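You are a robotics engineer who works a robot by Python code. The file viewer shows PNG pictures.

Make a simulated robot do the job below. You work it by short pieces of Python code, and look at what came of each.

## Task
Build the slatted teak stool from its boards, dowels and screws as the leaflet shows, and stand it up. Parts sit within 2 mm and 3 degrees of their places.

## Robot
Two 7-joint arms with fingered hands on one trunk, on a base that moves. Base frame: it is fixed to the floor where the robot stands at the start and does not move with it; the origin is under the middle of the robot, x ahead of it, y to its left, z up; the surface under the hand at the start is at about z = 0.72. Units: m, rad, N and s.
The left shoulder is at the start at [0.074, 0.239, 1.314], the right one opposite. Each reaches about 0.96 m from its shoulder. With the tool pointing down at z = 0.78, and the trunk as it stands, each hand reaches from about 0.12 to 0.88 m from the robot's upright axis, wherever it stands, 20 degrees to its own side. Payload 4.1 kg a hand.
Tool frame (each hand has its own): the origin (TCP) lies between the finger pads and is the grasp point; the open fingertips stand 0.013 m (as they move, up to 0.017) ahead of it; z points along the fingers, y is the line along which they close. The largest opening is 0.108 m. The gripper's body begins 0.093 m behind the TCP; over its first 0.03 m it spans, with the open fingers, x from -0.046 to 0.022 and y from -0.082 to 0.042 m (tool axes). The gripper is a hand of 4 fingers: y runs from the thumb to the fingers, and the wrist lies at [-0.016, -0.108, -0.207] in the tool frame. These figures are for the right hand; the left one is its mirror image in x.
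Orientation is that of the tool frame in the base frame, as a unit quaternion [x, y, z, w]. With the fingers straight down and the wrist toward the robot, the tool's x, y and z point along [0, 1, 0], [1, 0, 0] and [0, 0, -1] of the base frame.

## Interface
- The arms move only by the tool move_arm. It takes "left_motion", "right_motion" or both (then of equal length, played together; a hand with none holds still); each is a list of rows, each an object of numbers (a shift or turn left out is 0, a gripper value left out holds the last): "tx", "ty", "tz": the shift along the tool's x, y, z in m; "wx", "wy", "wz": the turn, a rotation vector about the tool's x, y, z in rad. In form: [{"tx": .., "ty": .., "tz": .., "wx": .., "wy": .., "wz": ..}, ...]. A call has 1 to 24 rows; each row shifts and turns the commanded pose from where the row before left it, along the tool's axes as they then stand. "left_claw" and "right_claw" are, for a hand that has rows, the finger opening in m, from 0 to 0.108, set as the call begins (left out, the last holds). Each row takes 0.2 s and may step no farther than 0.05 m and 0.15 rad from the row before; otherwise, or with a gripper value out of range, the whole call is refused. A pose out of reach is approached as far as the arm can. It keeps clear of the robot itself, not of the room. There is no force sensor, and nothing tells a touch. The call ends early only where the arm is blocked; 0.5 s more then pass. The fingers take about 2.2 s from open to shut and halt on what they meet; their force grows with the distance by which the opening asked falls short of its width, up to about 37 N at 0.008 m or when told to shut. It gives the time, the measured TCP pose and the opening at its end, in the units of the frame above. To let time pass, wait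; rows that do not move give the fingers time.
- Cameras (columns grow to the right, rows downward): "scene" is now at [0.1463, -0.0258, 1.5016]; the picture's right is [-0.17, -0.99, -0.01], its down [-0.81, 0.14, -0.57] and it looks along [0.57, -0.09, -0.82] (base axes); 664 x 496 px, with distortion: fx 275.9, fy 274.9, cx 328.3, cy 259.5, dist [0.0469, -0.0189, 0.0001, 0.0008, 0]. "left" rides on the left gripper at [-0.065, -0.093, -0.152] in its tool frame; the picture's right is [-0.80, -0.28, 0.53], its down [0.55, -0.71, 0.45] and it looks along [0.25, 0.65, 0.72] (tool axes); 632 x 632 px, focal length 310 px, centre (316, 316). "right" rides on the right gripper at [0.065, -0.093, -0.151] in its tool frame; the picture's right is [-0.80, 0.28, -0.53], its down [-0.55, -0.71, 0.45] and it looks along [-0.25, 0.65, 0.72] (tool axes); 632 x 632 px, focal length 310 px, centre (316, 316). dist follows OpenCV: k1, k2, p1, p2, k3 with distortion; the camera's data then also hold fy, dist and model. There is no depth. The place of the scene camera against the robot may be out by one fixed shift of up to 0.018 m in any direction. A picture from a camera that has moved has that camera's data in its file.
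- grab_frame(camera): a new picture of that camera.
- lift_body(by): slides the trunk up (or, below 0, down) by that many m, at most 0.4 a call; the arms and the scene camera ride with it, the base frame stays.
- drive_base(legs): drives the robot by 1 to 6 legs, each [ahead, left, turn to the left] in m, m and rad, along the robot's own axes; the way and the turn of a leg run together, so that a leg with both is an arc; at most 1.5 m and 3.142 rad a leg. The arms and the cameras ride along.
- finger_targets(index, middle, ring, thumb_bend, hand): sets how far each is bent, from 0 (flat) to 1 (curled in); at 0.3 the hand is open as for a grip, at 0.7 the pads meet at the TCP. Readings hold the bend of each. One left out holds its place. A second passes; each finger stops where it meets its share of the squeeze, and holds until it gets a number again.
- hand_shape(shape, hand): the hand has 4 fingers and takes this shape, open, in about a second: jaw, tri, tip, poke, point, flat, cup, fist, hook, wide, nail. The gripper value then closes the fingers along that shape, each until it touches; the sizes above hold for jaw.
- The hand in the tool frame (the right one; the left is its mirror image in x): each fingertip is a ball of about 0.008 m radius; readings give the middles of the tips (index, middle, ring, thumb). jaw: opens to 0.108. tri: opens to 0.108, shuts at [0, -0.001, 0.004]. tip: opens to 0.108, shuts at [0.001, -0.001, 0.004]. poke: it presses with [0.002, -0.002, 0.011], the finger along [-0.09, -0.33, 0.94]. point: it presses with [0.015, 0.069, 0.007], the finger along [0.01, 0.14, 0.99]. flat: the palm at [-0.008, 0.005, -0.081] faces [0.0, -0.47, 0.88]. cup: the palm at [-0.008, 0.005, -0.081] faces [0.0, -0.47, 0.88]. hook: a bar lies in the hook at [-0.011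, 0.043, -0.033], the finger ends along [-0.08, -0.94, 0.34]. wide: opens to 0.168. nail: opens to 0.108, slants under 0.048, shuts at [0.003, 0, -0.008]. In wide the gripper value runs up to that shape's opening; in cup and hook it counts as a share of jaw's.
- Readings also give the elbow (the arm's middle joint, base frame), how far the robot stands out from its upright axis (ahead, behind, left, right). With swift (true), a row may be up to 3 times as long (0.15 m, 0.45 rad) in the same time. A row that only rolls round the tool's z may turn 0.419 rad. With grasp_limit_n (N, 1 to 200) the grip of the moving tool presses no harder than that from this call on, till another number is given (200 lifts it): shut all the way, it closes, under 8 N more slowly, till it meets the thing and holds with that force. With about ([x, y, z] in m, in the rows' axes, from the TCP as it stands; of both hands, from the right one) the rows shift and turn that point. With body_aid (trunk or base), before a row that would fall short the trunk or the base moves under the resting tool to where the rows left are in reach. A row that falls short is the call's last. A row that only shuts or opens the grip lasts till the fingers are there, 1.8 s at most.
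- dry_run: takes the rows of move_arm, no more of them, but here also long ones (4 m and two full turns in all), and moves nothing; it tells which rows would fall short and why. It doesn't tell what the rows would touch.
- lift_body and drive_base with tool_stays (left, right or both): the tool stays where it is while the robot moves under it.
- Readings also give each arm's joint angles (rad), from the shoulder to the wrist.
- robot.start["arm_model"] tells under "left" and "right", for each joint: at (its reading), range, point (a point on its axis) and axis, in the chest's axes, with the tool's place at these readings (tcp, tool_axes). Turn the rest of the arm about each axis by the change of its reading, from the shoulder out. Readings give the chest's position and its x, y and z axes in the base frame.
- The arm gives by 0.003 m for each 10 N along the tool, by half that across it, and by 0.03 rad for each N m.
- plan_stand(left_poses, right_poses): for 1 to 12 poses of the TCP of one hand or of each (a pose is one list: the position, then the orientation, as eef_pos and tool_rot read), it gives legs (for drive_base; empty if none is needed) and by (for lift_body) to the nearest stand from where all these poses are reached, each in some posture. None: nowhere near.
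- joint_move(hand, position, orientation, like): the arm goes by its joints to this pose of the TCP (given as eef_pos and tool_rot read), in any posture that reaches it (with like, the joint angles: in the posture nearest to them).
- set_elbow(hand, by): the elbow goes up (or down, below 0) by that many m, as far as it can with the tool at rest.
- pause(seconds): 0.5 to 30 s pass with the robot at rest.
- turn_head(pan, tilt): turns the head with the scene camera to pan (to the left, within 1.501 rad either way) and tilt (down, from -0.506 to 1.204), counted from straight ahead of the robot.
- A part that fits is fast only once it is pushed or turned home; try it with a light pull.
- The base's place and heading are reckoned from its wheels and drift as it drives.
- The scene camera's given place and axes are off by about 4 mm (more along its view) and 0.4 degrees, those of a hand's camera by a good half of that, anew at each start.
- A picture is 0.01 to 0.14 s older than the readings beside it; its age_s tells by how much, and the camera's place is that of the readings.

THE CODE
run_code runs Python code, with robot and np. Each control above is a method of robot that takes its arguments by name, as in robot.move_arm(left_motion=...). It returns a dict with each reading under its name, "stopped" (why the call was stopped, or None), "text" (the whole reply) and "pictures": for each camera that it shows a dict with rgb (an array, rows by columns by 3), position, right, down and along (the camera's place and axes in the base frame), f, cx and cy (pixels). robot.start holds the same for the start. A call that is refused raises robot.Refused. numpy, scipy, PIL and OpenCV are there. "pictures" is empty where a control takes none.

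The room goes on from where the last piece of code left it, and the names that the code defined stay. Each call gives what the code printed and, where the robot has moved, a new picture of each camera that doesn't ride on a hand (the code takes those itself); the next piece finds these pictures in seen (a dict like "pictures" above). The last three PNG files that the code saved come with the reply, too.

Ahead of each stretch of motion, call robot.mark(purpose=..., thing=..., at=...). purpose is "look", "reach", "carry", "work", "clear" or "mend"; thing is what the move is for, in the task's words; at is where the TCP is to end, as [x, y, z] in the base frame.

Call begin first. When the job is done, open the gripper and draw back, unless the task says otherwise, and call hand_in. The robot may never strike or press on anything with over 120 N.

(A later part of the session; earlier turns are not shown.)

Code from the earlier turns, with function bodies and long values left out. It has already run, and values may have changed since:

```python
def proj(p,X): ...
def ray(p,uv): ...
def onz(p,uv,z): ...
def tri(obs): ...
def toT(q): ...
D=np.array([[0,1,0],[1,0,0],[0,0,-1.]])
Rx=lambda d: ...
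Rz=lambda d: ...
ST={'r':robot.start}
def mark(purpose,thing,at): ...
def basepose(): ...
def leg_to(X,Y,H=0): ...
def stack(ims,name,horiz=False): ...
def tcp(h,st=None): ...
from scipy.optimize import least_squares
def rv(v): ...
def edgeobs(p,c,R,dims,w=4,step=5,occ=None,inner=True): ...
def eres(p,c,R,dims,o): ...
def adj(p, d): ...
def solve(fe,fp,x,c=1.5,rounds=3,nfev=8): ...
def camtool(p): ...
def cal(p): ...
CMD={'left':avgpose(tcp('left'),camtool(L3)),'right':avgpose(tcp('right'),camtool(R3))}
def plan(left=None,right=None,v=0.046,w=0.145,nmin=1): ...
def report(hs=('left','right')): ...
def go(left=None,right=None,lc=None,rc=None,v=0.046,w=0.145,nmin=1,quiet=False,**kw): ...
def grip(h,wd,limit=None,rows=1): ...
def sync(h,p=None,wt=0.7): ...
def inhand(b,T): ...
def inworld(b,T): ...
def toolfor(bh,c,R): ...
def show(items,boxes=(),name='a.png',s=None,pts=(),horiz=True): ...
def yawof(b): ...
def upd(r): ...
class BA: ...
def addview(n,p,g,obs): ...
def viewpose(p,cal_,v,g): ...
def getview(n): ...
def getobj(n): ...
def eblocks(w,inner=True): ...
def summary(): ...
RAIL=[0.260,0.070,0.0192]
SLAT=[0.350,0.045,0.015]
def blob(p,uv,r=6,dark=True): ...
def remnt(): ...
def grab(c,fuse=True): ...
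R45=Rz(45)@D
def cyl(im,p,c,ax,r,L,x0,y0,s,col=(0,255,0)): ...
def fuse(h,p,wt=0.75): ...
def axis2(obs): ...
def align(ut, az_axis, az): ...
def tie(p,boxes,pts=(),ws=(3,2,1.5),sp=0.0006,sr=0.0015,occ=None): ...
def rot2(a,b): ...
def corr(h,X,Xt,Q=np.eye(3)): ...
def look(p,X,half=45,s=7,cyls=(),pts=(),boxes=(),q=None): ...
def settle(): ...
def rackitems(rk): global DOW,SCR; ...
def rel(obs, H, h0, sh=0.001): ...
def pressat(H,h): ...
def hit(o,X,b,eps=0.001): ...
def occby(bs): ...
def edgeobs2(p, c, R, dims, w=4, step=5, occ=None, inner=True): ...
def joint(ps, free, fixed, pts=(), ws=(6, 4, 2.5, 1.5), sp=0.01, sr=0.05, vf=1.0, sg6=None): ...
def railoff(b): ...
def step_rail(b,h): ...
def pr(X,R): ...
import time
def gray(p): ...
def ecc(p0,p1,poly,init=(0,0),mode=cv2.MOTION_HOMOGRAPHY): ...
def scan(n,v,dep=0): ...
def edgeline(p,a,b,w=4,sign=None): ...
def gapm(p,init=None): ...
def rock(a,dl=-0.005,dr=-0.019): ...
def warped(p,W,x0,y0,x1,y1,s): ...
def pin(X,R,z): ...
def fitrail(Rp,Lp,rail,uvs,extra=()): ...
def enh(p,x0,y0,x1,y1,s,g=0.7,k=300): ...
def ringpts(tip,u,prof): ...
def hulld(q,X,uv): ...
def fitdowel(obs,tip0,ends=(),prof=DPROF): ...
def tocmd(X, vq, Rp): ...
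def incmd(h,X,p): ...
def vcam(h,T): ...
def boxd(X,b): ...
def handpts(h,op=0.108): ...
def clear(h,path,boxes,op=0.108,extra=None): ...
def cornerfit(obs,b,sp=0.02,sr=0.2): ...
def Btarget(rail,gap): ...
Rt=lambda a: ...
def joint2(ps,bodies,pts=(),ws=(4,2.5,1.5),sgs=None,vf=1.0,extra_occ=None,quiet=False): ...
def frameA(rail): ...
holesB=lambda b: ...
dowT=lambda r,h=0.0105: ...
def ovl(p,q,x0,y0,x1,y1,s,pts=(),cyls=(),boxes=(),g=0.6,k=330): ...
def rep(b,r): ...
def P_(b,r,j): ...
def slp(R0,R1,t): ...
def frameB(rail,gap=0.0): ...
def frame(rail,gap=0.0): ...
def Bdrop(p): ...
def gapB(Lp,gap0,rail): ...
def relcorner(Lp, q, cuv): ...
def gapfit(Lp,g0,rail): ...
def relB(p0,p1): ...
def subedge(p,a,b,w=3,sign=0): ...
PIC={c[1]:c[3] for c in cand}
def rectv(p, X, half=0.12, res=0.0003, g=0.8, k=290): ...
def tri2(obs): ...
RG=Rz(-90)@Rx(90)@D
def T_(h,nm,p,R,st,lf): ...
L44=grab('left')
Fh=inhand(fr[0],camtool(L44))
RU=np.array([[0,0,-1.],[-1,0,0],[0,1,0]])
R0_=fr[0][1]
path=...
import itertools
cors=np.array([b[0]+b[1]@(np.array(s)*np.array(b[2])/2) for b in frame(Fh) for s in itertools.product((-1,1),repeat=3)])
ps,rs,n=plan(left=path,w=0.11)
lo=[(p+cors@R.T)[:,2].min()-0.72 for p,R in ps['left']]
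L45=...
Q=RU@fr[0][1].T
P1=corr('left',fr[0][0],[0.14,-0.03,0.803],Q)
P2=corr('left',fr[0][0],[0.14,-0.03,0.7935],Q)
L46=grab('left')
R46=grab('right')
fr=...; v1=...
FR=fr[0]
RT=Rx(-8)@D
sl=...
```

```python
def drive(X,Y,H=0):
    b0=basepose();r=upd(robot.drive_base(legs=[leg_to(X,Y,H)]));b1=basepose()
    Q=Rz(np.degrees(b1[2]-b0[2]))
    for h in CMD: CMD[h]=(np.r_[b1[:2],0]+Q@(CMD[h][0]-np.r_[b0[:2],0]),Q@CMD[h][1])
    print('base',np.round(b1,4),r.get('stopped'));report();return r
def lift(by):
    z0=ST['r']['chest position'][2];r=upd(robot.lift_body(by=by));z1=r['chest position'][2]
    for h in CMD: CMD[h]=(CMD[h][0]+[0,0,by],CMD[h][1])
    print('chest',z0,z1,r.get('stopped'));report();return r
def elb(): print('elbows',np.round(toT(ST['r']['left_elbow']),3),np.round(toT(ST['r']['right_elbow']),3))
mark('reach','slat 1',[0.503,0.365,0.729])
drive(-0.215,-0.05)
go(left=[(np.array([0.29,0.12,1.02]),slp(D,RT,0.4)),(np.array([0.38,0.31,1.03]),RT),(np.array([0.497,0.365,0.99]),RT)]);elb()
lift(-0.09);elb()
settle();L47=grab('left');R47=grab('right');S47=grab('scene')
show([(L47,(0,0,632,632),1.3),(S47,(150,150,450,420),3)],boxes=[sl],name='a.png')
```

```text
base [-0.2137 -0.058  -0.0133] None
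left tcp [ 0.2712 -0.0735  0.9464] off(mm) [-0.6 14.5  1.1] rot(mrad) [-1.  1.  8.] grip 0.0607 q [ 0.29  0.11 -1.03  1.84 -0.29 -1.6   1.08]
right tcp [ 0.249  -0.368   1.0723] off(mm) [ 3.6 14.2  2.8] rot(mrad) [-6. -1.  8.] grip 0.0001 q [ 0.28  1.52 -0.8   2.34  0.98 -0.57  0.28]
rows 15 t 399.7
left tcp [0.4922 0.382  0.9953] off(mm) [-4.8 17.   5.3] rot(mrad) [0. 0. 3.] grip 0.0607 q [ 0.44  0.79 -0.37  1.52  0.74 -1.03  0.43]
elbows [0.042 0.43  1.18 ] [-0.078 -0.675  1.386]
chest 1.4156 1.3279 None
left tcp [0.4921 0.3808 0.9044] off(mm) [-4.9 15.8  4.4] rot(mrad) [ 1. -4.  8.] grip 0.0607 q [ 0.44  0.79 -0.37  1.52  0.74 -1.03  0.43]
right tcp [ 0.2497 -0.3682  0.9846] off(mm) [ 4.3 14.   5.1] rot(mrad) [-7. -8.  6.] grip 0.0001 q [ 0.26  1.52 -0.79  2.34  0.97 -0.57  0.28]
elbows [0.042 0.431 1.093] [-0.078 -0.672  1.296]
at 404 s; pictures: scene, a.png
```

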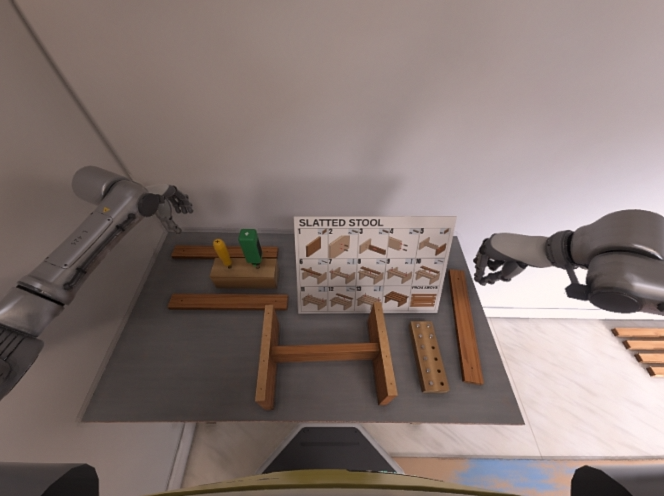

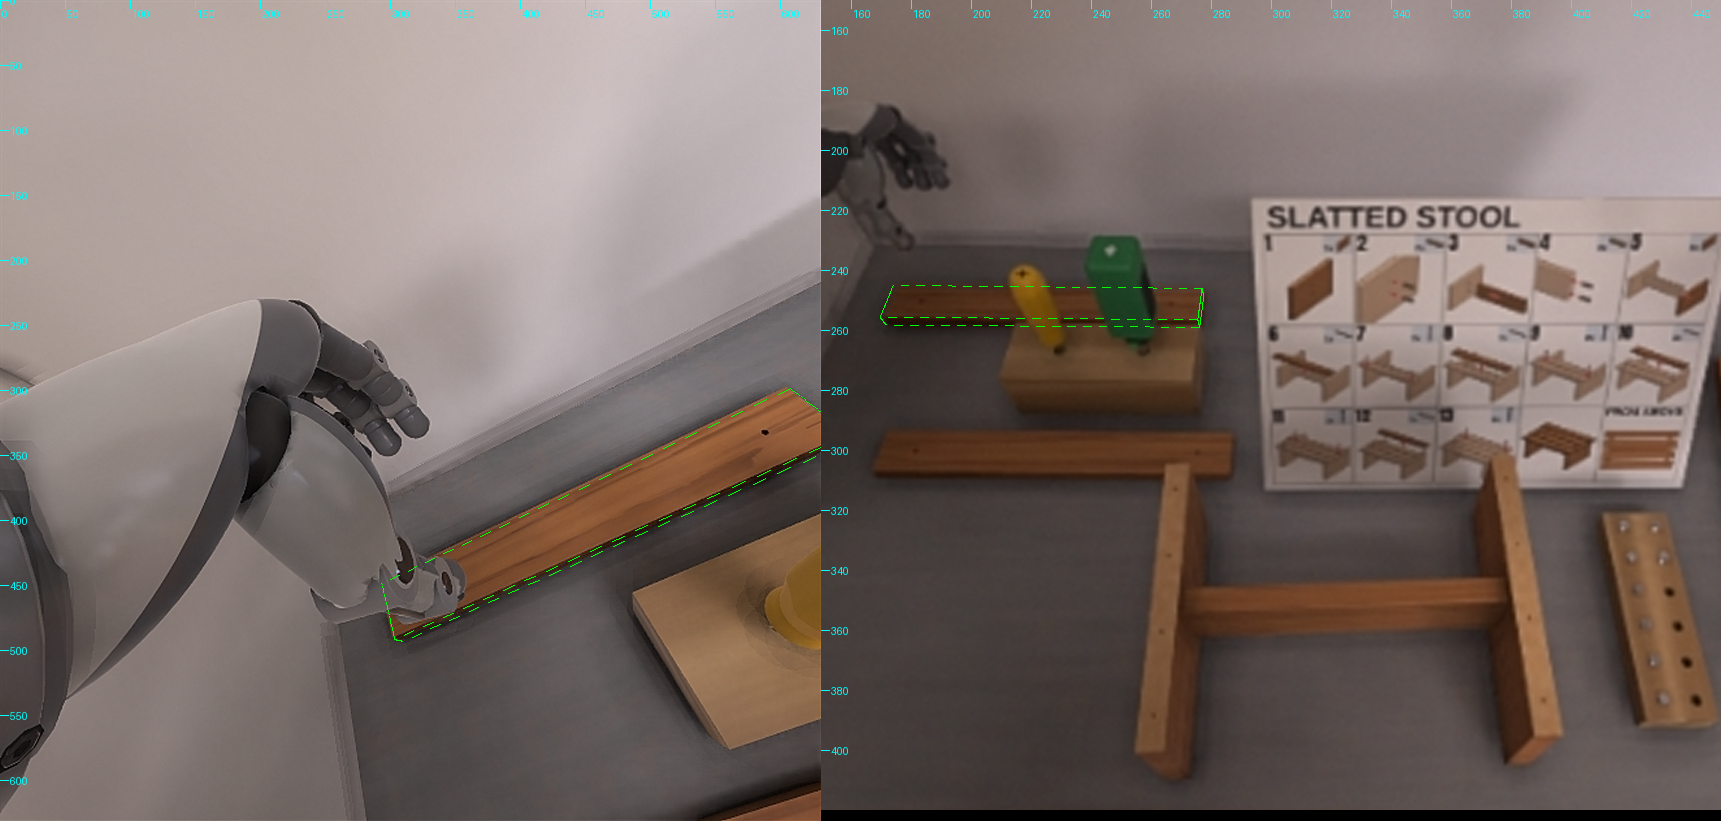

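```python
sync('left',L47,1.0);sync('right',R47,1.0)
def drive(X,Y,H=0,leg=None):
    r=upd(robot.drive_base(legs=[leg or leg_to(X,Y,H)]))
    for h in CMD: CMD[h]=tcp(h)
    print('base',np.round(basepose(),4),r.get('stopped'));report();return r
BLK=(np.array([0.405,0.2205,0.7535]),np.eye(3),[0.072,0.193,0.067])
((sl,),(blk,)),v=joint2([L47],[[sl],[BLK]],ws=(6,4,2.5,1.5),sgs=[[0.004,0.004,0.0003,0.001,0.001,0.03]]*2,vf=1);print(sl,blk[0])
print('cam',cal(L47)['position'],tcp('left')[0])
X,r=tri([(cal(L47),(608,462)),(cal(S47),(217,240.5))]);print('yellow?',X,r)
print(onz(cal(S47),(217,240.5),0.918),onz(cal(S47),(229,266.5),0.787))
ovl(L47,v[0],280,270,632,600,3,boxes=[sl,blk]).save('a.png')
```

```text
body 0 shift [1.3 1.1 0.9] turn [-0.02 -0.02 -0.04]
body 1 shift [-2.9 -2.1 -1. ] turn [-0.01  0.   -0.71]
[(0, 0, 190, 0.51), (0, 1, 95, 0.31)] []
(array([0.5041, 0.3123, 0.7284]), array([[ 0.0022, -1.    , -0.0007],
       [ 1.    ,  0.0022,  0.0003],
       [-0.0003, -0.0007,  1.    ]]), [0.35, 0.045, 0.015]) [0.4021 0.2184 0.7525]
cam [0.3983 0.3391 1.0628] [0.4921 0.3808 0.9044]
yellow? [0.4128 0.2764 0.889 ] [array([  3.1, -25.9]), array([-2.9,  2.6])]
[0.3986 0.2562 0.918 ] [0.4035 0.2619 0.787 ]
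at 404 s; pictures: a.png
```

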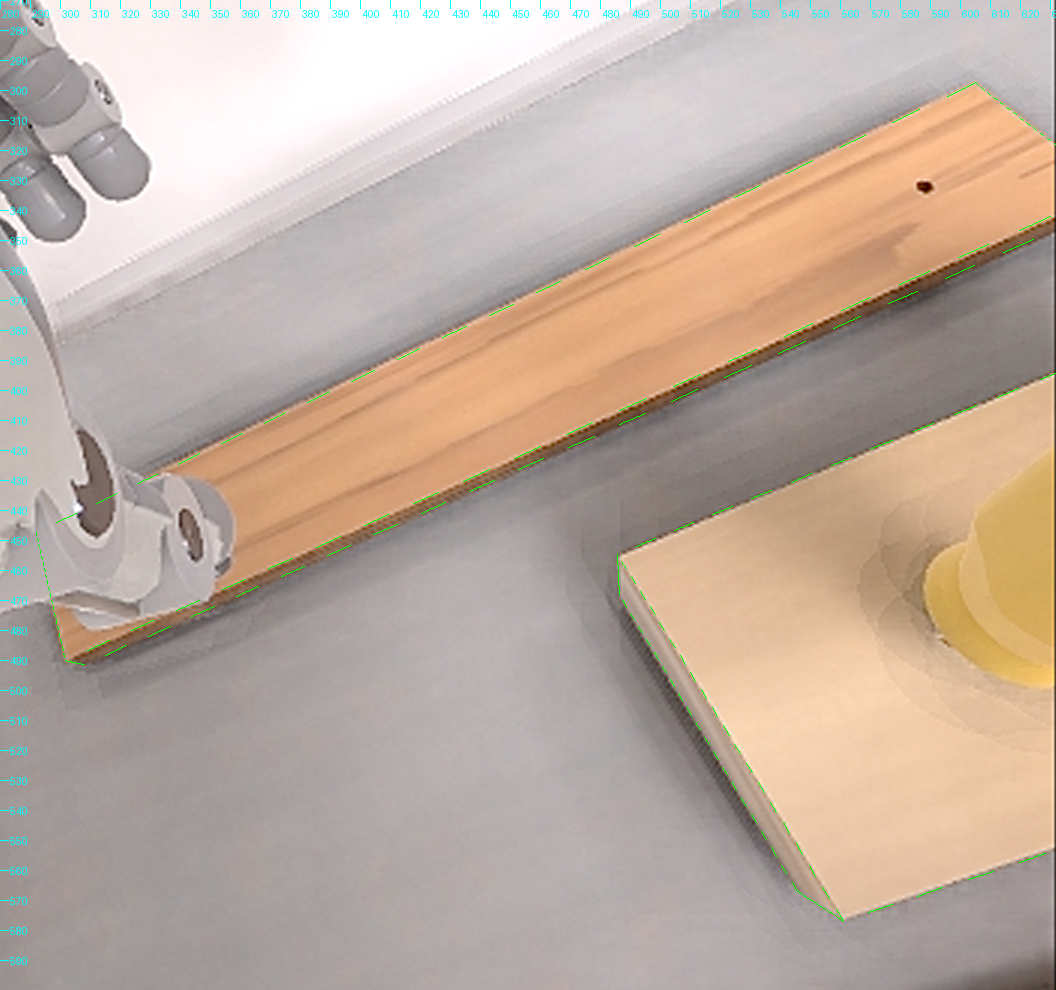

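```python
G1=np.array([sl[0][0]+0.0003,0.362,0.7358])
go(left=[(np.array([0.503,0.366,0.82]),RT),(G1+[0,0,0.022],RT)])
settle();L48=grab('left');fuse('left',L48,0.7)
((sl,),),v=joint2([L48],[[(sl[0]*[1,1,0]+[0,0,0.7275],sl[1],SLAT)]],ws=(5,3,2,1.5),sgs=[[0.004,0.004,0.0003,0.001,0.001,0.03]],vf=1);print(sl)
G1=np.array([sl[0][0]+0.0003,0.362,0.7358]);RT1=Rz(yawof(sl)-90)@RT
go(left=[(G1,RT1)],nmin=4);elb()
grip('left',0.03,limit=200);time.sleep(0.6)
mark('carry','slat 1',[0.05,0.025,0.866])
go(left=[(G1+[0,0,0.02],RT1)],v=0.008)
settle();L49=grab('left');print(ST['r']['left_fingertips'])
((sl1,),),v=joint2([L49],[[(sl[0]+[0,0,0.019],sl[1],SLAT)]],ws=(8,5,3,2,1.5),sgs=[[0.004,0.002,0.004,0.05,0.05,0.03]],vf=0.3);print(sl1)
ovl(L49,v[0],100,100,632,632,1.8,boxes=[sl1],g=1,k=255).save('a.png')
```

```text
rows 5 t 408.2
left tcp [0.5033 0.3599 0.7544] off(mm) [-1.1 -2.1 -3.4] rot(mrad) [-6. -0. -3.] grip 0.0607 q [ 0.47  0.59 -0.45  1.08  0.71 -0.71  0.25]
body 0 shift [-1.9 -3.5  0.8] turn [-0.01  0.01 -0.11]
[(0, 0, 246, 0.14)] []
(array([0.5022, 0.3088, 0.7283]), array([[ 0.0042, -1.    , -0.0005],
       [ 1.    ,  0.0042,  0.0006],
       [-0.0006, -0.0005,  1.    ]]), [0.35, 0.045, 0.015])
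rows 4 t 412.0
left tcp [0.5022 0.3601 0.7379] off(mm) [-0.3 -1.9  2.1] rot(mrad) [-6. -0.  1.] grip 0.0607 q [ 0.48  0.56 -0.46  1.01  0.73 -0.66  0.22]
elbows [0.066 0.356 1.053] [-0.081 -0.672  1.294]
left grip 0.0373 bend [0.55, 0.55, 0.55, 0.55] tips [[-0.0074, 0.0272, 0.0038], [0.009, 0.0287, 0.0035], [0.0269, 0.0278, 0.0001], [0.0017, -0.0269, 0.0034]]
rows 3 t 415.0
left tcp [0.5028 0.3609 0.756 ] off(mm) [ 0.3 -1.1  0.2] rot(mrad) [ 7. -0. -3.] grip 0.0364 q [ 0.47  0.59 -0.45  1.1   0.7  -0.72  0.26]
[[-0.0074, 0.0272, 0.0038], [0.0095, 0.0277, 0.004], [0.0269, 0.0278, 0.0001], [0.0027, -0.028, 0.0032]]
body 0 shift [  6.5  -1.5 -11.4] turn [ 7.66 -0.44  4.23]
[(0, 0, 149, 0.09)] []
(array([0.5087, 0.3074, 0.7359]), array([[-0.0699, -0.9976, -0.0032],
       [ 0.9887, -0.0688, -0.1329],
       [ 0.1324, -0.0125,  0.9911]]), [0.35, 0.045, 0.015])
at 416 s; pictures: scene, a.png
```

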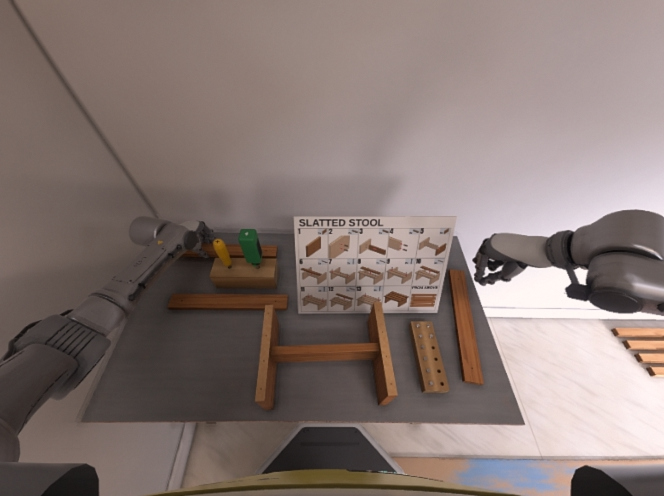

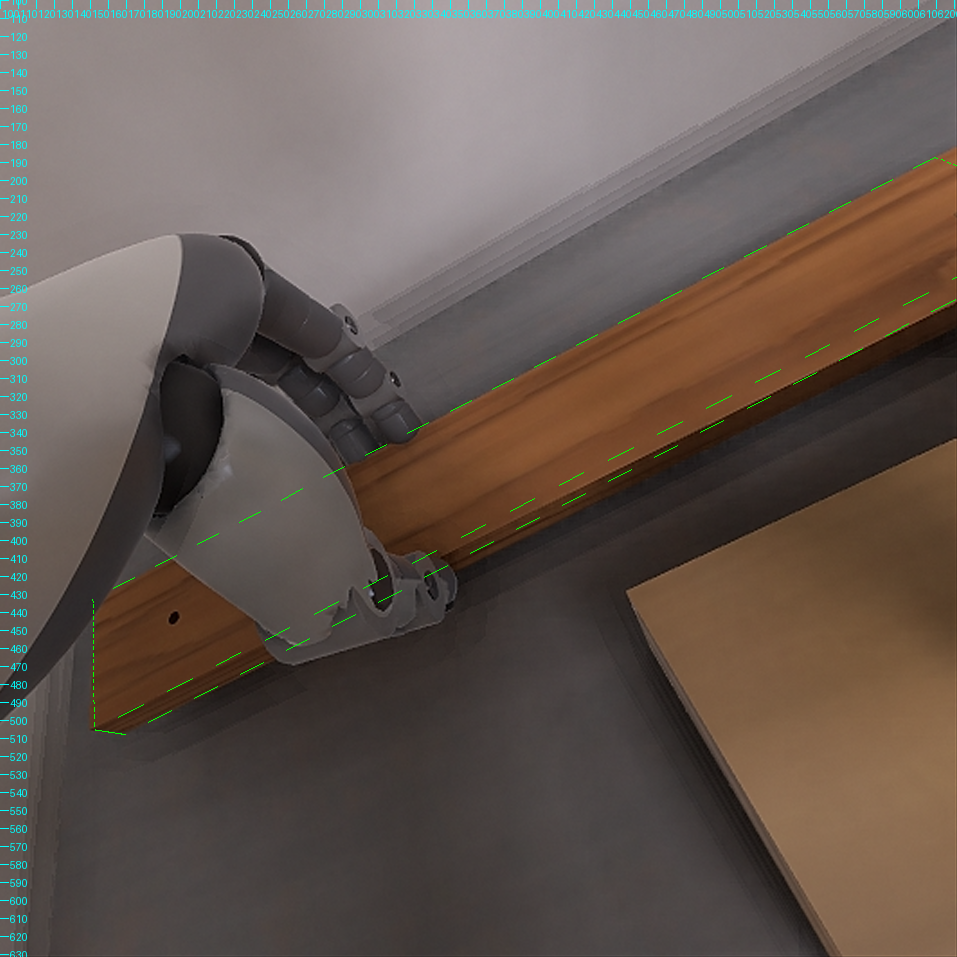

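```python
def linefit(obs,b,cor=(),sp=0.02,sr=0.2):
    # obs: (view, (sy,sz) of a long edge, pixel); cor: (view, local point, pixel)
    c,R,d=b;B=lambda x:(c+x[:3],rv(x[3:])@R,d);h=np.array(d)/2
    def f(x):
        c_,R_,_=B(x);o=[]
        for q,(sy,sz),uv in obs:
            P=c_+R_@[0,sy*h[1],sz*h[2]];n=np.cross(R_[:,0],P-q['position']);n/=np.linalg.norm(n);o.append(ray(q,uv)@n*310/0.7)
        for q,X,uv in cor: o+=list((proj(q,c_+R_@np.array(X))-uv)/0.7)
        return np.r_[o,x[:3]/sp,x[3:]/sr]
    s=least_squares(f,np.zeros(6),x_scale=[1e-3]*3+[1e-2]*3);print('line res',np.round(s.fun[:-6]*0.7,1));return B(s.x)
q=cal(L49)
b0=linefit([(q,(-1,1),(335,338)),(q,(-1,1),(630,182)),(q,(1,1),(360,399)),(q,(1,1),(630,268)),(q,(1,-1),(360,411)),(q,(1,-1),(630,284))],(sl[0]+[0,0,0.017],sl[1],SLAT),[(q,(0.175,0.0225,0.0075),(152.5,505)),(q,(0.1396,0,0.0075),(196.3,443))],sr=0.05)
((sl1,),),v=joint2([L49],[[b0]],ws=(3,2,1.5),sgs=[[0.004,0.002,0.004,0.05,0.05,0.03]],vf=0.3);print(sl1)
Sh=inhand(sl1,camtool(L49));print(Sh)
ovl(L49,v[0],100,100,632,632,1.8,boxes=[sl1],g=0.8,k=300).save('a.png')
```

```text
line res [ 0.1  0.2 -1.5 -0.1 -1.1  1.6 -1.  -1.7  0.5  0.6]
body 0 shift [-2.4 -7.   4.2] turn [1.36 0.62 0.73]
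[(0, 0, 257, 0.09)] []
(array([0.4992, 0.3084, 0.7492]), array([[-0.0046, -1.    , -0.0005],
       [ 0.9991, -0.0046, -0.0413],
       [ 0.0413, -0.0007,  0.9991]]), [0.35, 0.045, 0.015])
(array([-0.0503, -0.0034,  0.0137]), array([[ 0.9846, -0.0119, -0.1742],
       [-0.012 , -0.9999,  0.0007],
       [-0.1742,  0.0014, -0.9847]]), [0.35, 0.045, 0.015])
at 416 s; pictures: a.png
```

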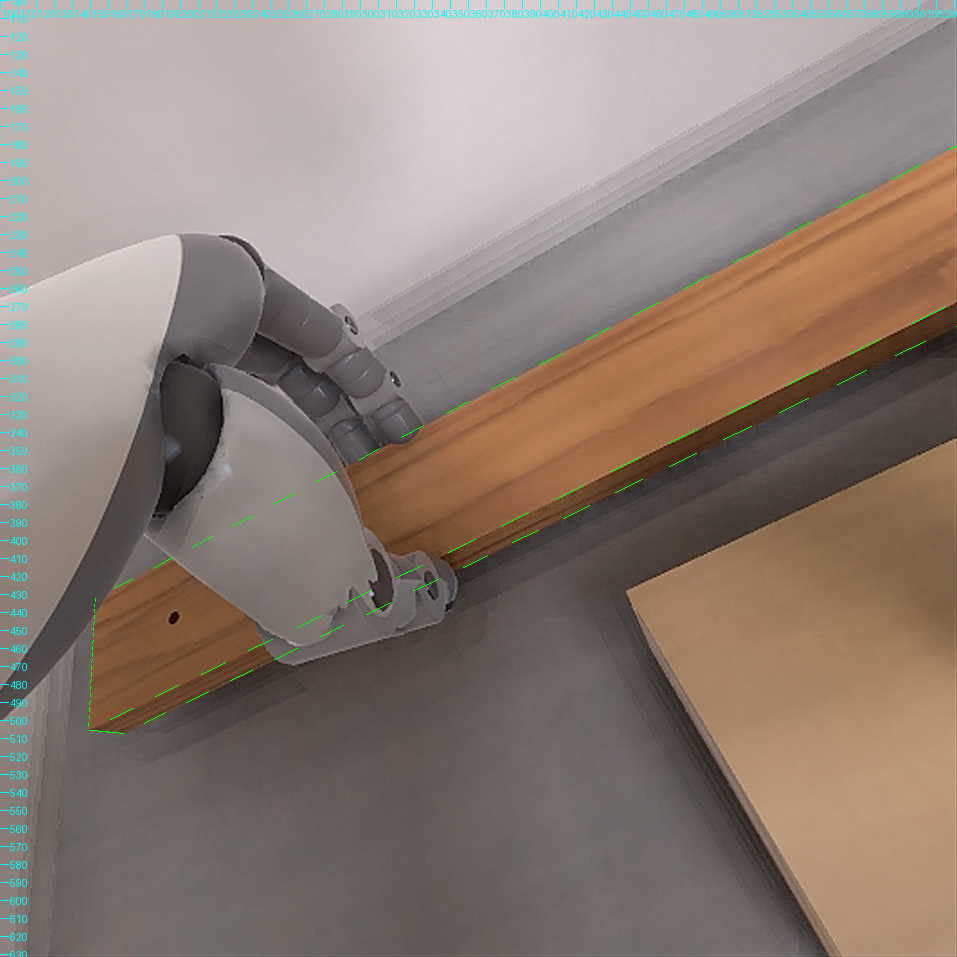

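```python
fuse('left',L49,0.5)
RT2=Rx(-2.5)@CMD['left'][1]
go(left=[(G1+[0.003,0.004,0.06],RT2),(G1+[0.003,0.004,0.12],RT2)],v=0.025)
settle();L50_=grab('left')
((sl1,),),v=joint2([L50_],[[inworld(Sh,camtool(L50_))]],ws=(5,3,2,1.5),sgs=[[0.002,0.002,0.003,0.05,0.02,0.02]],vf=0.3);print(sl1)
Sh2=inhand(sl1,camtool(L50_));print(Sh2,ST['r']['left_grip_width'])
ovl(L50_,v[0],100,100,632,632,1.6,boxes=[sl1],g=0.8,k=300).save('b.png')
```

```text
rows 6 t 420.0
left tcp [0.5063 0.3661 0.856 ] off(mm) [0.7 0.1 0.2] rot(mrad) [-4.  5.  4.] grip 0.0364 q [ 0.46  0.71 -0.39  1.36  0.76 -0.93  0.35]
body 0 shift [-0.  -0.6 -0.2] turn [0.4  0.01 0.1 ]
[(0, 0, 257, 0.11)] []
(array([0.5029, 0.3141, 0.8525]), array([[-0.0119, -0.9999,  0.0058],
       [ 0.9999, -0.0119,  0.0013],
       [-0.0012,  0.0059,  1.    ]]), [0.35, 0.045, 0.015])
(array([-0.0508, -0.0034,  0.014 ]), array([[ 0.9834, -0.0137, -0.1811],
       [-0.0137, -0.9999,  0.0009],
       [-0.1811,  0.0016, -0.9835]]), [0.35, 0.045, 0.015]) 0.0364
at 421 s; pictures: scene, b.png
```

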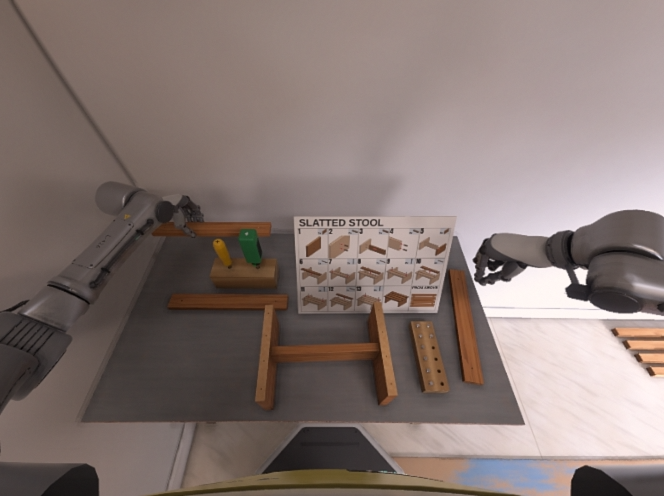

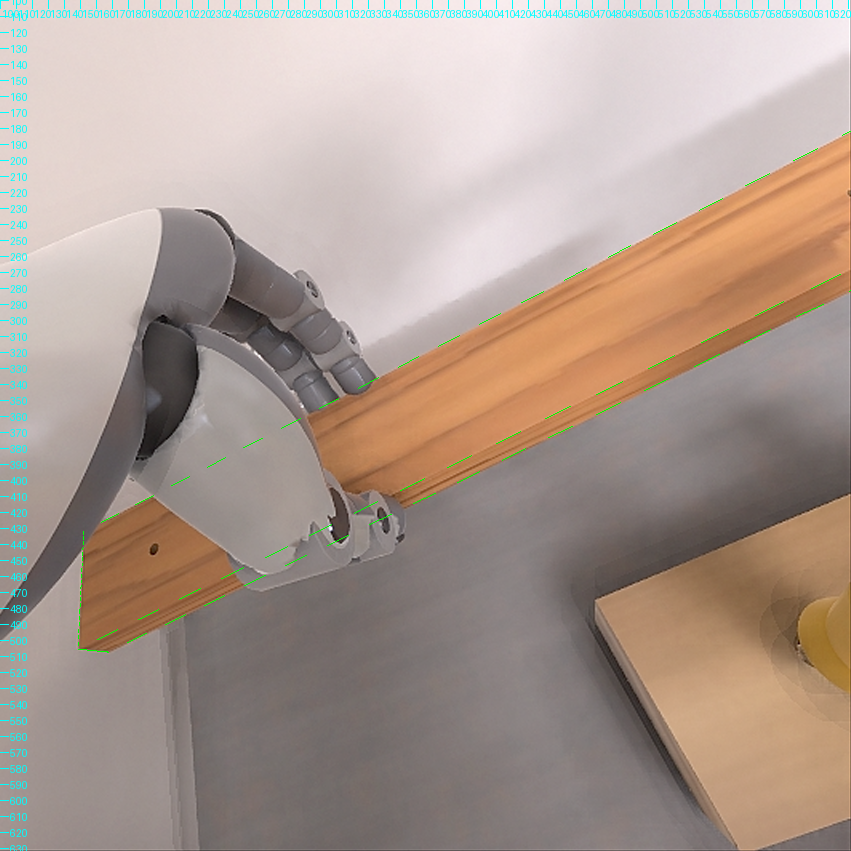

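```python
Sh=Sh2
lift(0.08)
Rl=CMD['left'][1]
go(left=[(np.array([0.5,0.362,0.995]),Rl),(np.array([0.40,0.33,1.005]),Rl),(np.array([0.27,0.16,0.97]),Rl),(np.array([0.21,0.03,0.94]),Rl)],right=[(np.array([0.23,-0.35,1.0]),R45),(np.array([0.21,-0.33,0.92]),R45)],v=0.042);elb()
drive(0,0,leg=[-0.13,0.035,0.0])
settle();L51=grab('left');R51=grab('right');S51=grab('scene');sync('left',L51,1);sync('right',R51,1)
s_=inworld(Sh,camtool(L51))
((s_,),fr),v=joint2([L51,R51],[[s_],frame(FR)],ws=(8,5,3,2,1.5),sgs=[[0.002,0.002,0.003,0.03,0.02,0.02],[0.005,0.005,0.0005,0.002,0.002,0.02]],vf=2);print(s_,fr[0])
stack([ovl(L51,v[0],0,0,632,632,1.3,boxes=fr+[s_],g=1,k=255),ovl(R51,v[1],0,0,450,450,1.8,boxes=fr+[s_],g=1,k=255)],'a.png',True)
```

```text
chest 1.3274 1.405 None
left tcp [0.5054 0.3656 0.9372] off(mm) [-0.2 -0.4  1.4] rot(mrad) [-4.  5.  4.] grip 0.0368 q [ 0.47  0.72 -0.4   1.38  0.77 -0.93  0.37]
right tcp [ 0.2501 -0.3695  1.0619] off(mm) [ 0.6 -1.  -2.4] rot(mrad) [-2.  2. -3.] grip 0.0001 q [ 0.26  1.53 -0.79  2.34  0.99 -0.57  0.28]
rows 17 t 429.8
left tcp [0.2117 0.0278 0.9412] off(mm) [ 1.7 -2.2  1.2] rot(mrad) [ 4.  2. -1.] grip 0.0366 q [-0.03  0.3  -0.86  2.18 -0.24 -1.42  0.94]
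right tcp [ 0.21   -0.3324  0.9178] off(mm) [ 0.  -2.4 -2.2] rot(mrad) [ 4. -4. -3.] grip 0.0001 q [ 0.08  1.19 -0.88  2.16  0.58 -0.56  0.3 ]
elbows [-0.133  0.274  1.03 ] [-0.103 -0.639  1.239]
base [-0.3456 -0.0208 -0.0093] None
left tcp [0.0821 0.0628 0.9404] off(mm) [0. 0. 0.] rot(mrad) [0. 0. 0.] grip 0.0366 q [-0.03  0.3  -0.85  2.18 -0.24 -1.42  0.94]
right tcp [ 0.0784 -0.2968  0.9186] off(mm) [0. 0. 0.] rot(mrad) [0. 0. 0.] grip 0.0001 q [ 0.08  1.19 -0.88  2.16  0.58 -0.57  0.3 ]
body 0 shift [-3.2 -3.4  7.2] turn [-0.04  9.29 -1.43]
body 1 shift [ 0.7  0.9 -0.4] turn [-0.1  -0.25  0.07]
[(0, 0, 121, 0.09), (0, 2, 57, 0.3), (0, 3, 68, 0.37), (1, 0, 60, 0.34), (1, 1, 47, 0.27), (1, 2, 109, 0.18), (1, 3, 152, 0.27)] []
(array([0.0749, 0.0069, 0.9437]), array([[ 0.0195, -0.986 ,  0.1655],
       [ 0.9998,  0.0189, -0.0051],
       [ 0.0019,  0.1656,  0.9862]]), [0.35, 0.045, 0.015]) (array([ 0.1399, -0.0281,  0.7945]), array([[ 0.0387, -0.006 , -0.9992],
       [-0.9993,  0.001 , -0.0387],
       [ 0.0012,  1.    , -0.006 ]]), [0.26, 0.07, 0.0192])
at 434 s; pictures: scene, a.png
```

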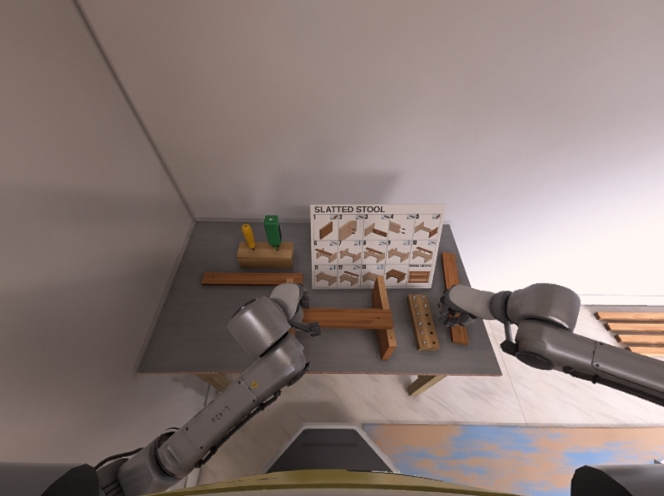

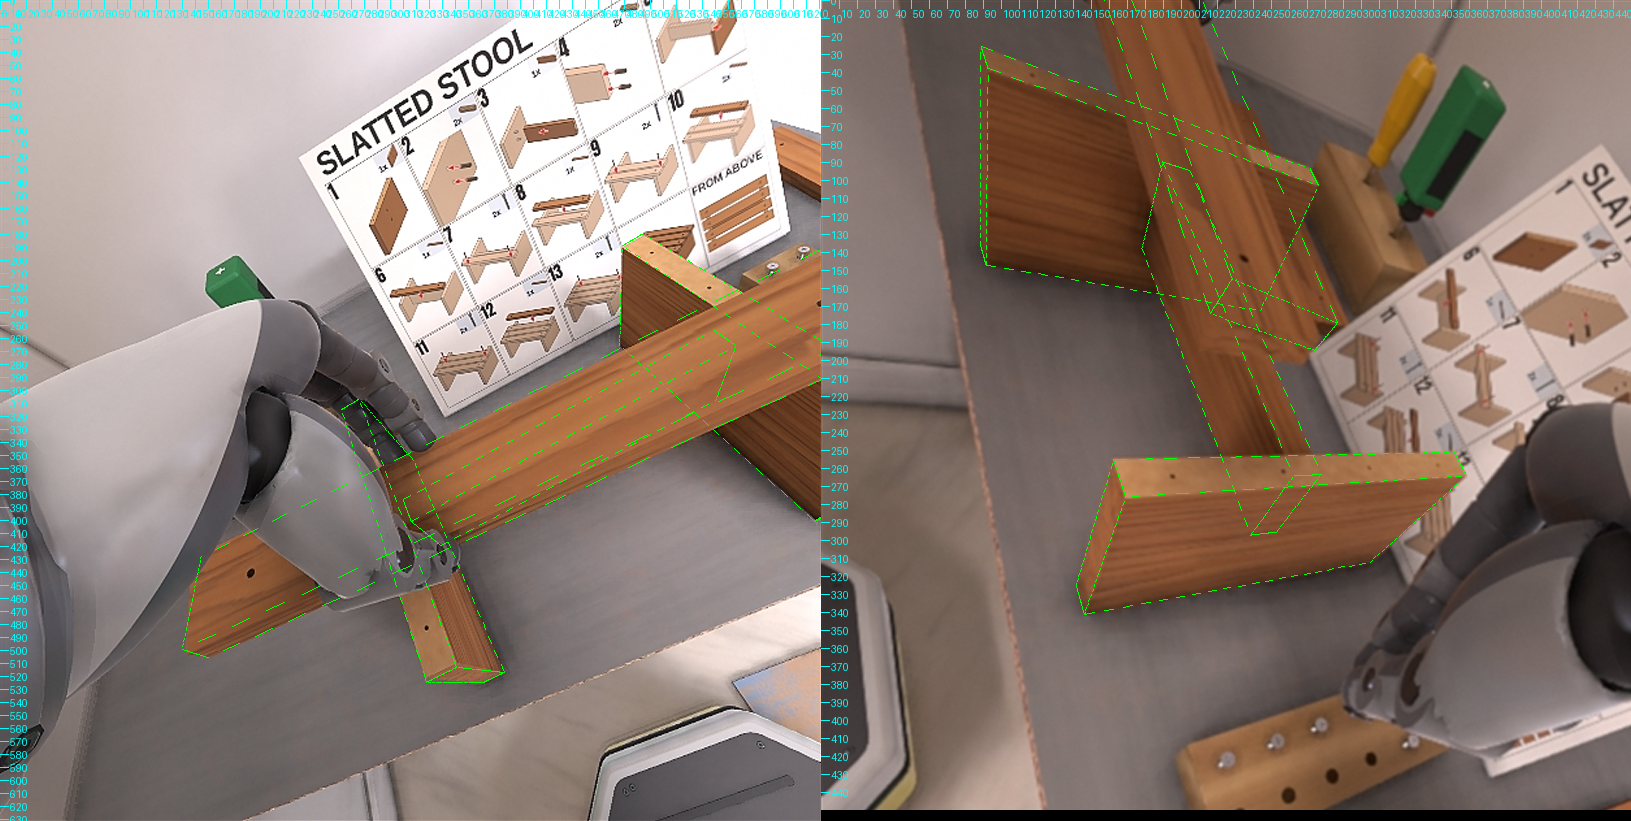

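```python
stack([enh(R51,150,80,310,230,5.5,0.8,300),enh(L51,120,400,260,520,5,0.8,300),enh(L51,560,180,632,330,4,0.8,300)],'a.png',True)
```

```text
at 434 s; pictures: a.png
```

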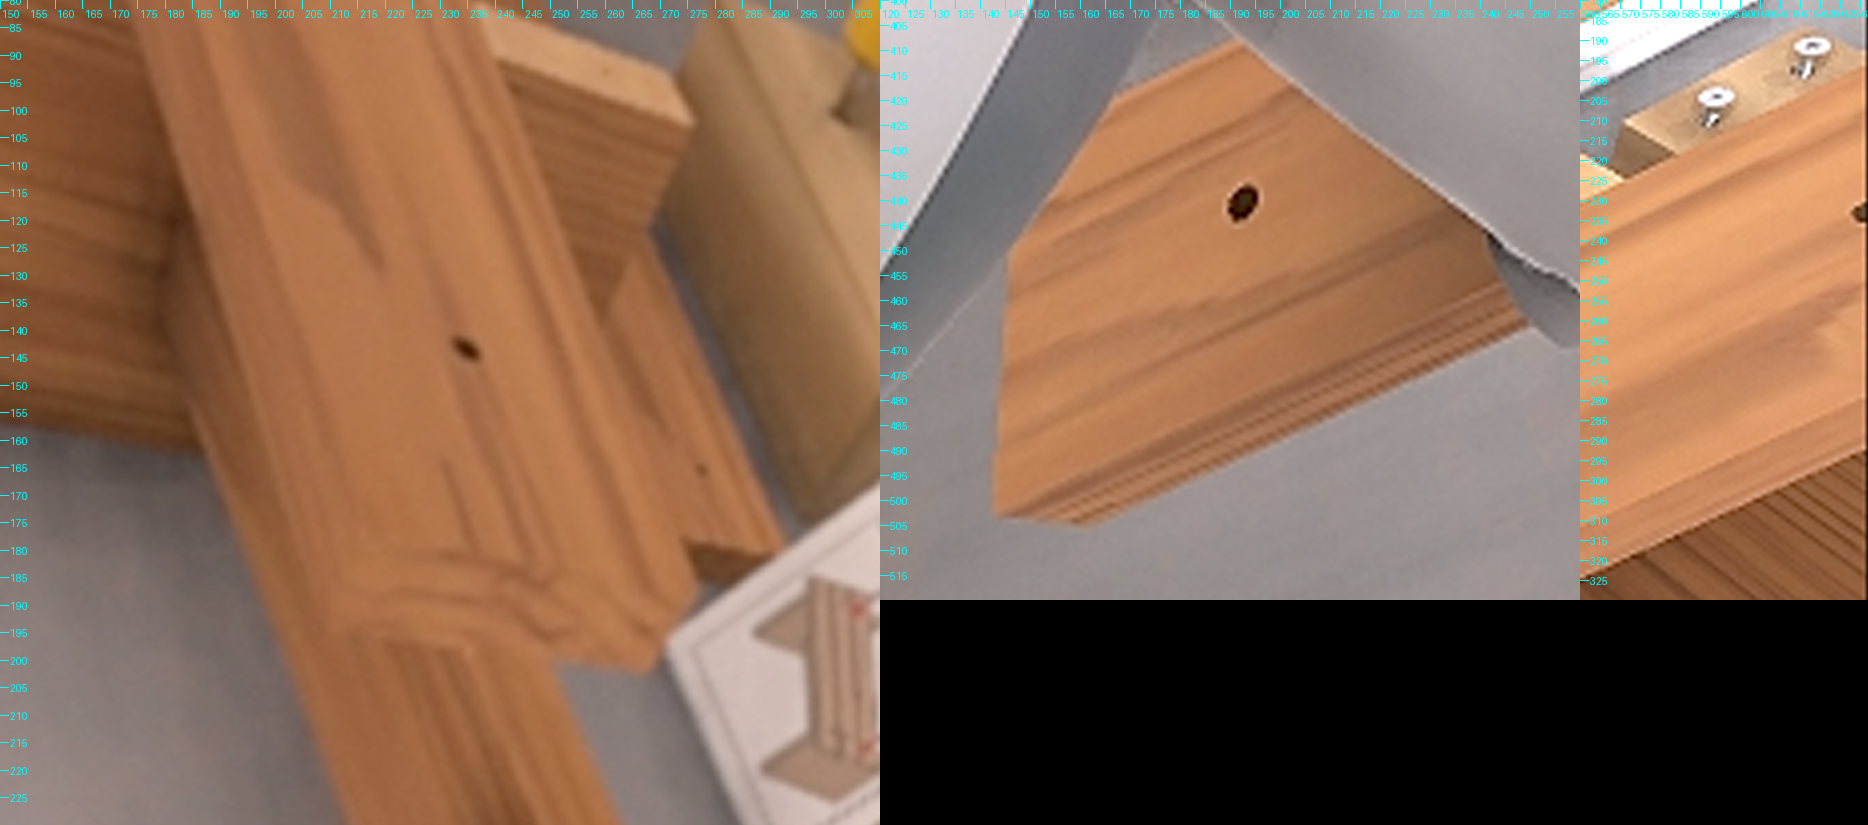

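```python
qL,qR=v
HS=0.1396
hL1=blob(L51,(192.6,440.6),8)[0];hR1=blob(R51,(234.8,143.4),7)[0];print(hL1,hR1)
s0=inworld(Sh,camtool(L51))
b0=linefit([(qL,(-1,1),(335,338)),(qL,(1,-1),(625,296))],s0,[(qL,(HS,0,0.0075),hL1),(qL,(-HS,0,0.0075),(630.3,233.2)),(qR,(-HS,0,0.0075),hR1),(qL,(0.175,0.0225,0.0075),(142.6,502.8)),(qL,(0.175,0.0225,-0.0075),(162,505)),(qR,(-0.175,-0.0225,0.0075),(277,187.5)),(qR,(-0.175,-0.0225,-0.0075),(268.3,202.5)),(qR,(-0.175,0.0225,-0.0075),(209.5,195.5))],sr=0.1)
print(b0)
def fitdims(qs,b,pts,ws=(3,2,1.5)):
    x=np.zeros(10+6*len(qs));c,R,d=b
    B=lambda x:(c+x[:3],rv(x[3:6])@R,np.array(d)+x[6:9]);V=lambda x,j:adj(qs[j],x[10+6*j:16+6*j])
    sg=np.r_[[0.01]*3,[0.05]*3,0.003,0.002,0.002,0.002,np.tile([0.0003]*3+[0.0007]*3,len(qs))]
    for w in ws:
        O=[edgeobs(V(x,j),*B(x),w=w,inner=False) for j in range(len(qs))]
        fe=lambda x:np.concatenate([eres(V(x,j),*B(x),o)/0.6 for j,o in enumerate(O)])
        fp=lambda x:np.concatenate([x/sg]+[(proj(V(x,j),B(x)[0]+B(x)[1]@[s*(HS+x[9]),0,B(x)[2][2]/2])-uv)/0.25 for j,s,uv in pts])
        x,s=solve(fe,fp,x,c=w/1.5,rounds=2)
    sd=np.sqrt(np.diag(np.linalg.inv(s.jac.T@s.jac)));print('dims',np.round(B(x)[2]*1e3,2),'hs',round((HS+x[9])*1e3,2),'sd',np.round(sd[6:10]*1e3,2),[len(o) for o in O],np.round(np.median(np.abs(fe(x)))*0.6,2),np.round(fp(x)[-6:]*0.25,1))
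    return B(x)
bs=fitdims([qL,qR],b0,[(0,1,hL1),(0,-1,np.array([630.3,233.2])),(1,-1,hR1)]);print(bs)
stack([ovl(L51,qL,100,150,632,560,1.8,boxes=[bs],g=0.8,k=300),ovl(R51,qR,130,0,330,220,3.4,boxes=[bs],g=0.8,k=300)],'a.png',True)
```

```text
[192.5561 440.5025] [234.7171 143.4331]
line res [-2.4 -0.9 -0.3  0.9  2.2  5.1  2.5  0.2 -0.1 -0.8 -1.1 -1.3  1.7  0.6  1.6 -0.5  2.9 -1.8]
(array([0.0802, 0.0158, 0.9307]), array([[ 0.0121, -0.9998, -0.013 ],
       [ 0.999 ,  0.0127, -0.0428],
       [ 0.043 , -0.0125,  0.999 ]]), [0.35, 0.045, 0.015])
dims [348.56  45.69  16.86] hs 139.21 sd [0.88 0.21 0.29 0.31] [165, 79] 0.12 [-0.2 -0.1  0.4  0.9  0.5 -0.3]
(array([0.0793, 0.0152, 0.9305]), array([[ 0.0051, -0.9999,  0.0155],
       [ 0.999 ,  0.0044, -0.0439],
       [ 0.0438,  0.0157,  0.9989]]), array([0.3486, 0.0457, 0.0169]))
at 434 s; pictures: a.png
```

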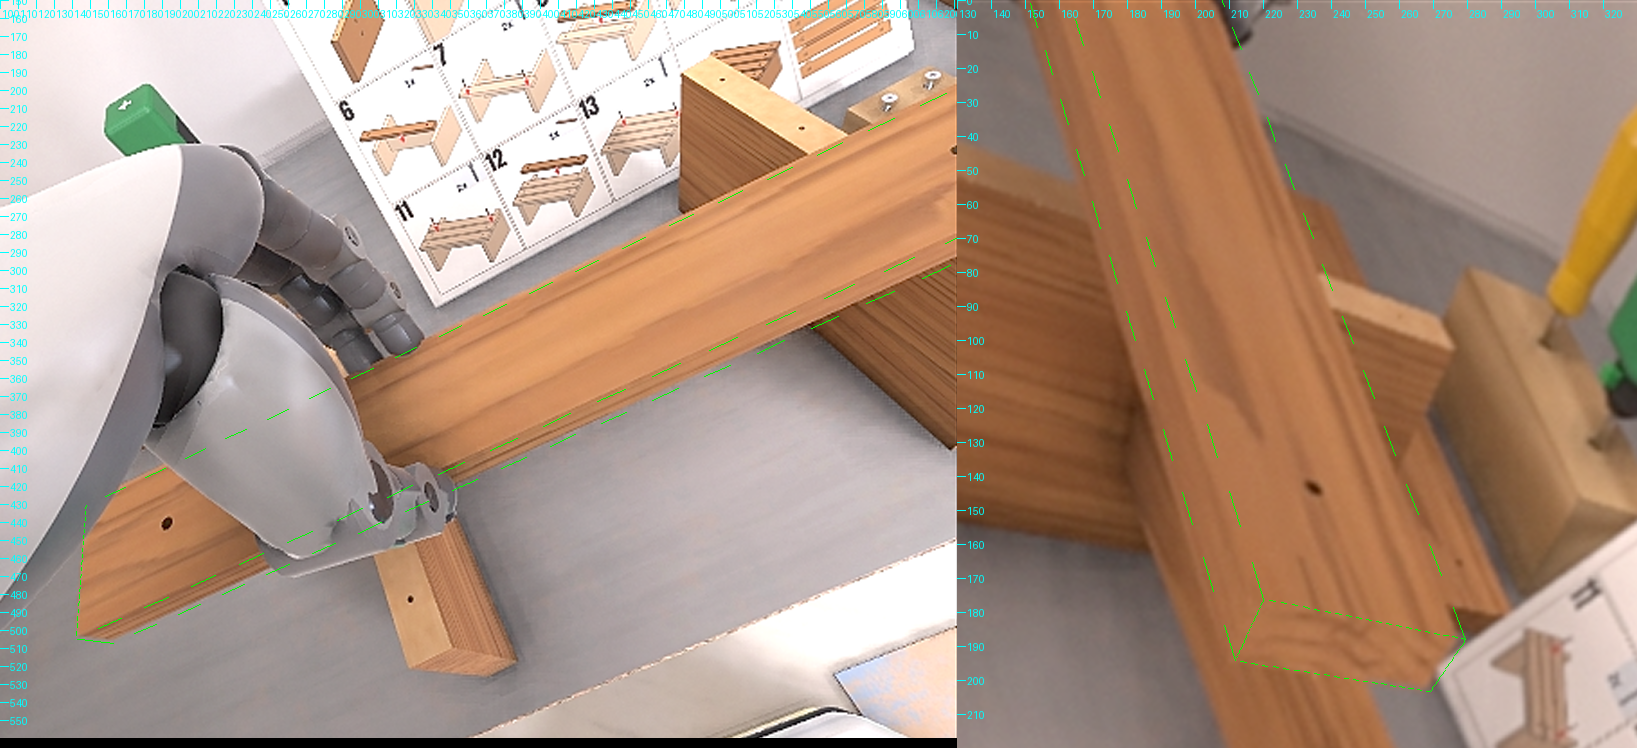

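```python
occ=(bs[0],bs[1],[0.36,0.055,0.022])
(fr,),v=joint2([L51,R51],[frame(FR)],ws=(5,3,2,1.5),sgs=[[0.005,0.005,0.0005,0.001,0.001,0.02]],vf=1.5,extra_occ=[occ]);qL,qR=v;print(fr[0])
PTS=[(qL,(HS,0,0.0075),hL1),(qL,(-HS,0,0.0075),(630.3,233.2)),(qR,(-HS,0,0.0075),hR1),(qL,(0.175,0.0228,0.0075),(142.6,502.8)),(qL,(0.175,0.0228,-0.0075),(162,505)),(qR,(-0.175,-0.0228,0.0075),(277,187.5)),(qR,(-0.175,-0.0228,-0.0075),(268.3,202.5)),(qR,(-0.175,0.0228,-0.0075),(209.5,195.5))]
b0=linefit([(qL,(-1,1),(580,221.7)),(qL,(-1,1),(180,413.8)),(qL,(1,-1),(625,295.2)),(qL,(1,-1),(230,474))],(bs[0],bs[1],[0.35,0.0456,0.015]),PTS,sr=0.1)
bs=fitdims([qL,qR],b0,[(0,1,hL1),(0,-1,np.array([630.3,233.2])),(1,-1,hR1)],ws=(2,1.5,1.2));print(bs)
stack([ovl(L51,qL,100,150,632,560,1.8,boxes=[bs],g=0.8,k=300),ovl(R51,qR,130,0,330,220,3.4,boxes=[bs],g=0.8,k=300)],'b.png',True)
def pilots(rail,k):
    s=(-0.0875,-0.0293,0.0293,0.0875)[k]
    return [rail[0]+rail[1]@[e*0.1396,0.055,-s] for e in(-1,1)]   # left (A), right (B)
for q,P,nm in((qL,L51,'L'),(qR,R51,'R')):
    for k in range(4):
        for e,X in enumerate(pilots(fr[0],k)):
            u=proj(q,X)
            if (u>8).all() and (u<624).all() and not hit(q['position'],X,occ):
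                uu,w=blob(P,u,5);print(nm,k,e,np.round(uu,1),round(w,1),np.round(fr[0][1].T@(onz(q,uu,X[2])-X)*1e3,2)[[0,2]])
```

```text
body 0 shift [ 1.6 -1.  -0.1] turn [ 0.05  0.02 -0.03]
[(0, 1, 64, 0.28), (0, 2, 63, 0.15), (1, 0, 41, 0.18), (1, 1, 106, 0.21), (1, 2, 152, 0.21)] []
(array([ 0.1408, -0.03  ,  0.7949]), array([[ 0.037 , -0.0012, -0.9993],
       [-0.9993, -0.0015, -0.037 ],
       [-0.0015,  1.    , -0.0013]]), [0.26, 0.07, 0.0192])
line res [ 0.7  0.1  1.   0.3  0.5  0.4  0.7  1.2 -0.2  0.7  0.3  0.2 -0.6 -0.1 -0.1  0.6  0.1 -0.5  0.4 -0.9]
dims [349.62  46.04  16.63] hs 139.76 sd [0.87 0.21 0.29 0.31] [164, 79] 0.11 [-0.2 -0.2  0.4  0.8  0.3 -0.2]
(array([0.0796, 0.0145, 0.9295]), array([[ 0.0063, -0.9999,  0.0116],
       [ 0.9992,  0.0058, -0.0408],
       [ 0.0407,  0.0118,  0.9991]]), array([0.3496, 0.046 , 0.0166]))
L 0 0 [327.9 482.6] 9.1 [-0.11 -0.32]
L 2 1 [545. 221.] 3.1 [-0.28  0.47]
L 3 0 [270. 320.] 1.0 [-3.85 -7.43]
L 3 1 [501. 194.] 3.0 [-0.1   0.72]
R 0 0 [117.2  41.5] 4.0 [-0.39 -0.51]
R 0 1 [195.1 264.5] 5.1 [-0.16 -0.51]
R 1 1 [256.5 261.5] 4.2 [-0.48 -0.39]
R 2 1 [304.3 259.7] 3.0 [-0.31  0.02]
R 3 0 [257.6  97.7] 7.5 [13.15 10.19]
R 3 1 [342.5 258.4] 3.2 [0.16 0.01]
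at 434 s; pictures: b.png
```

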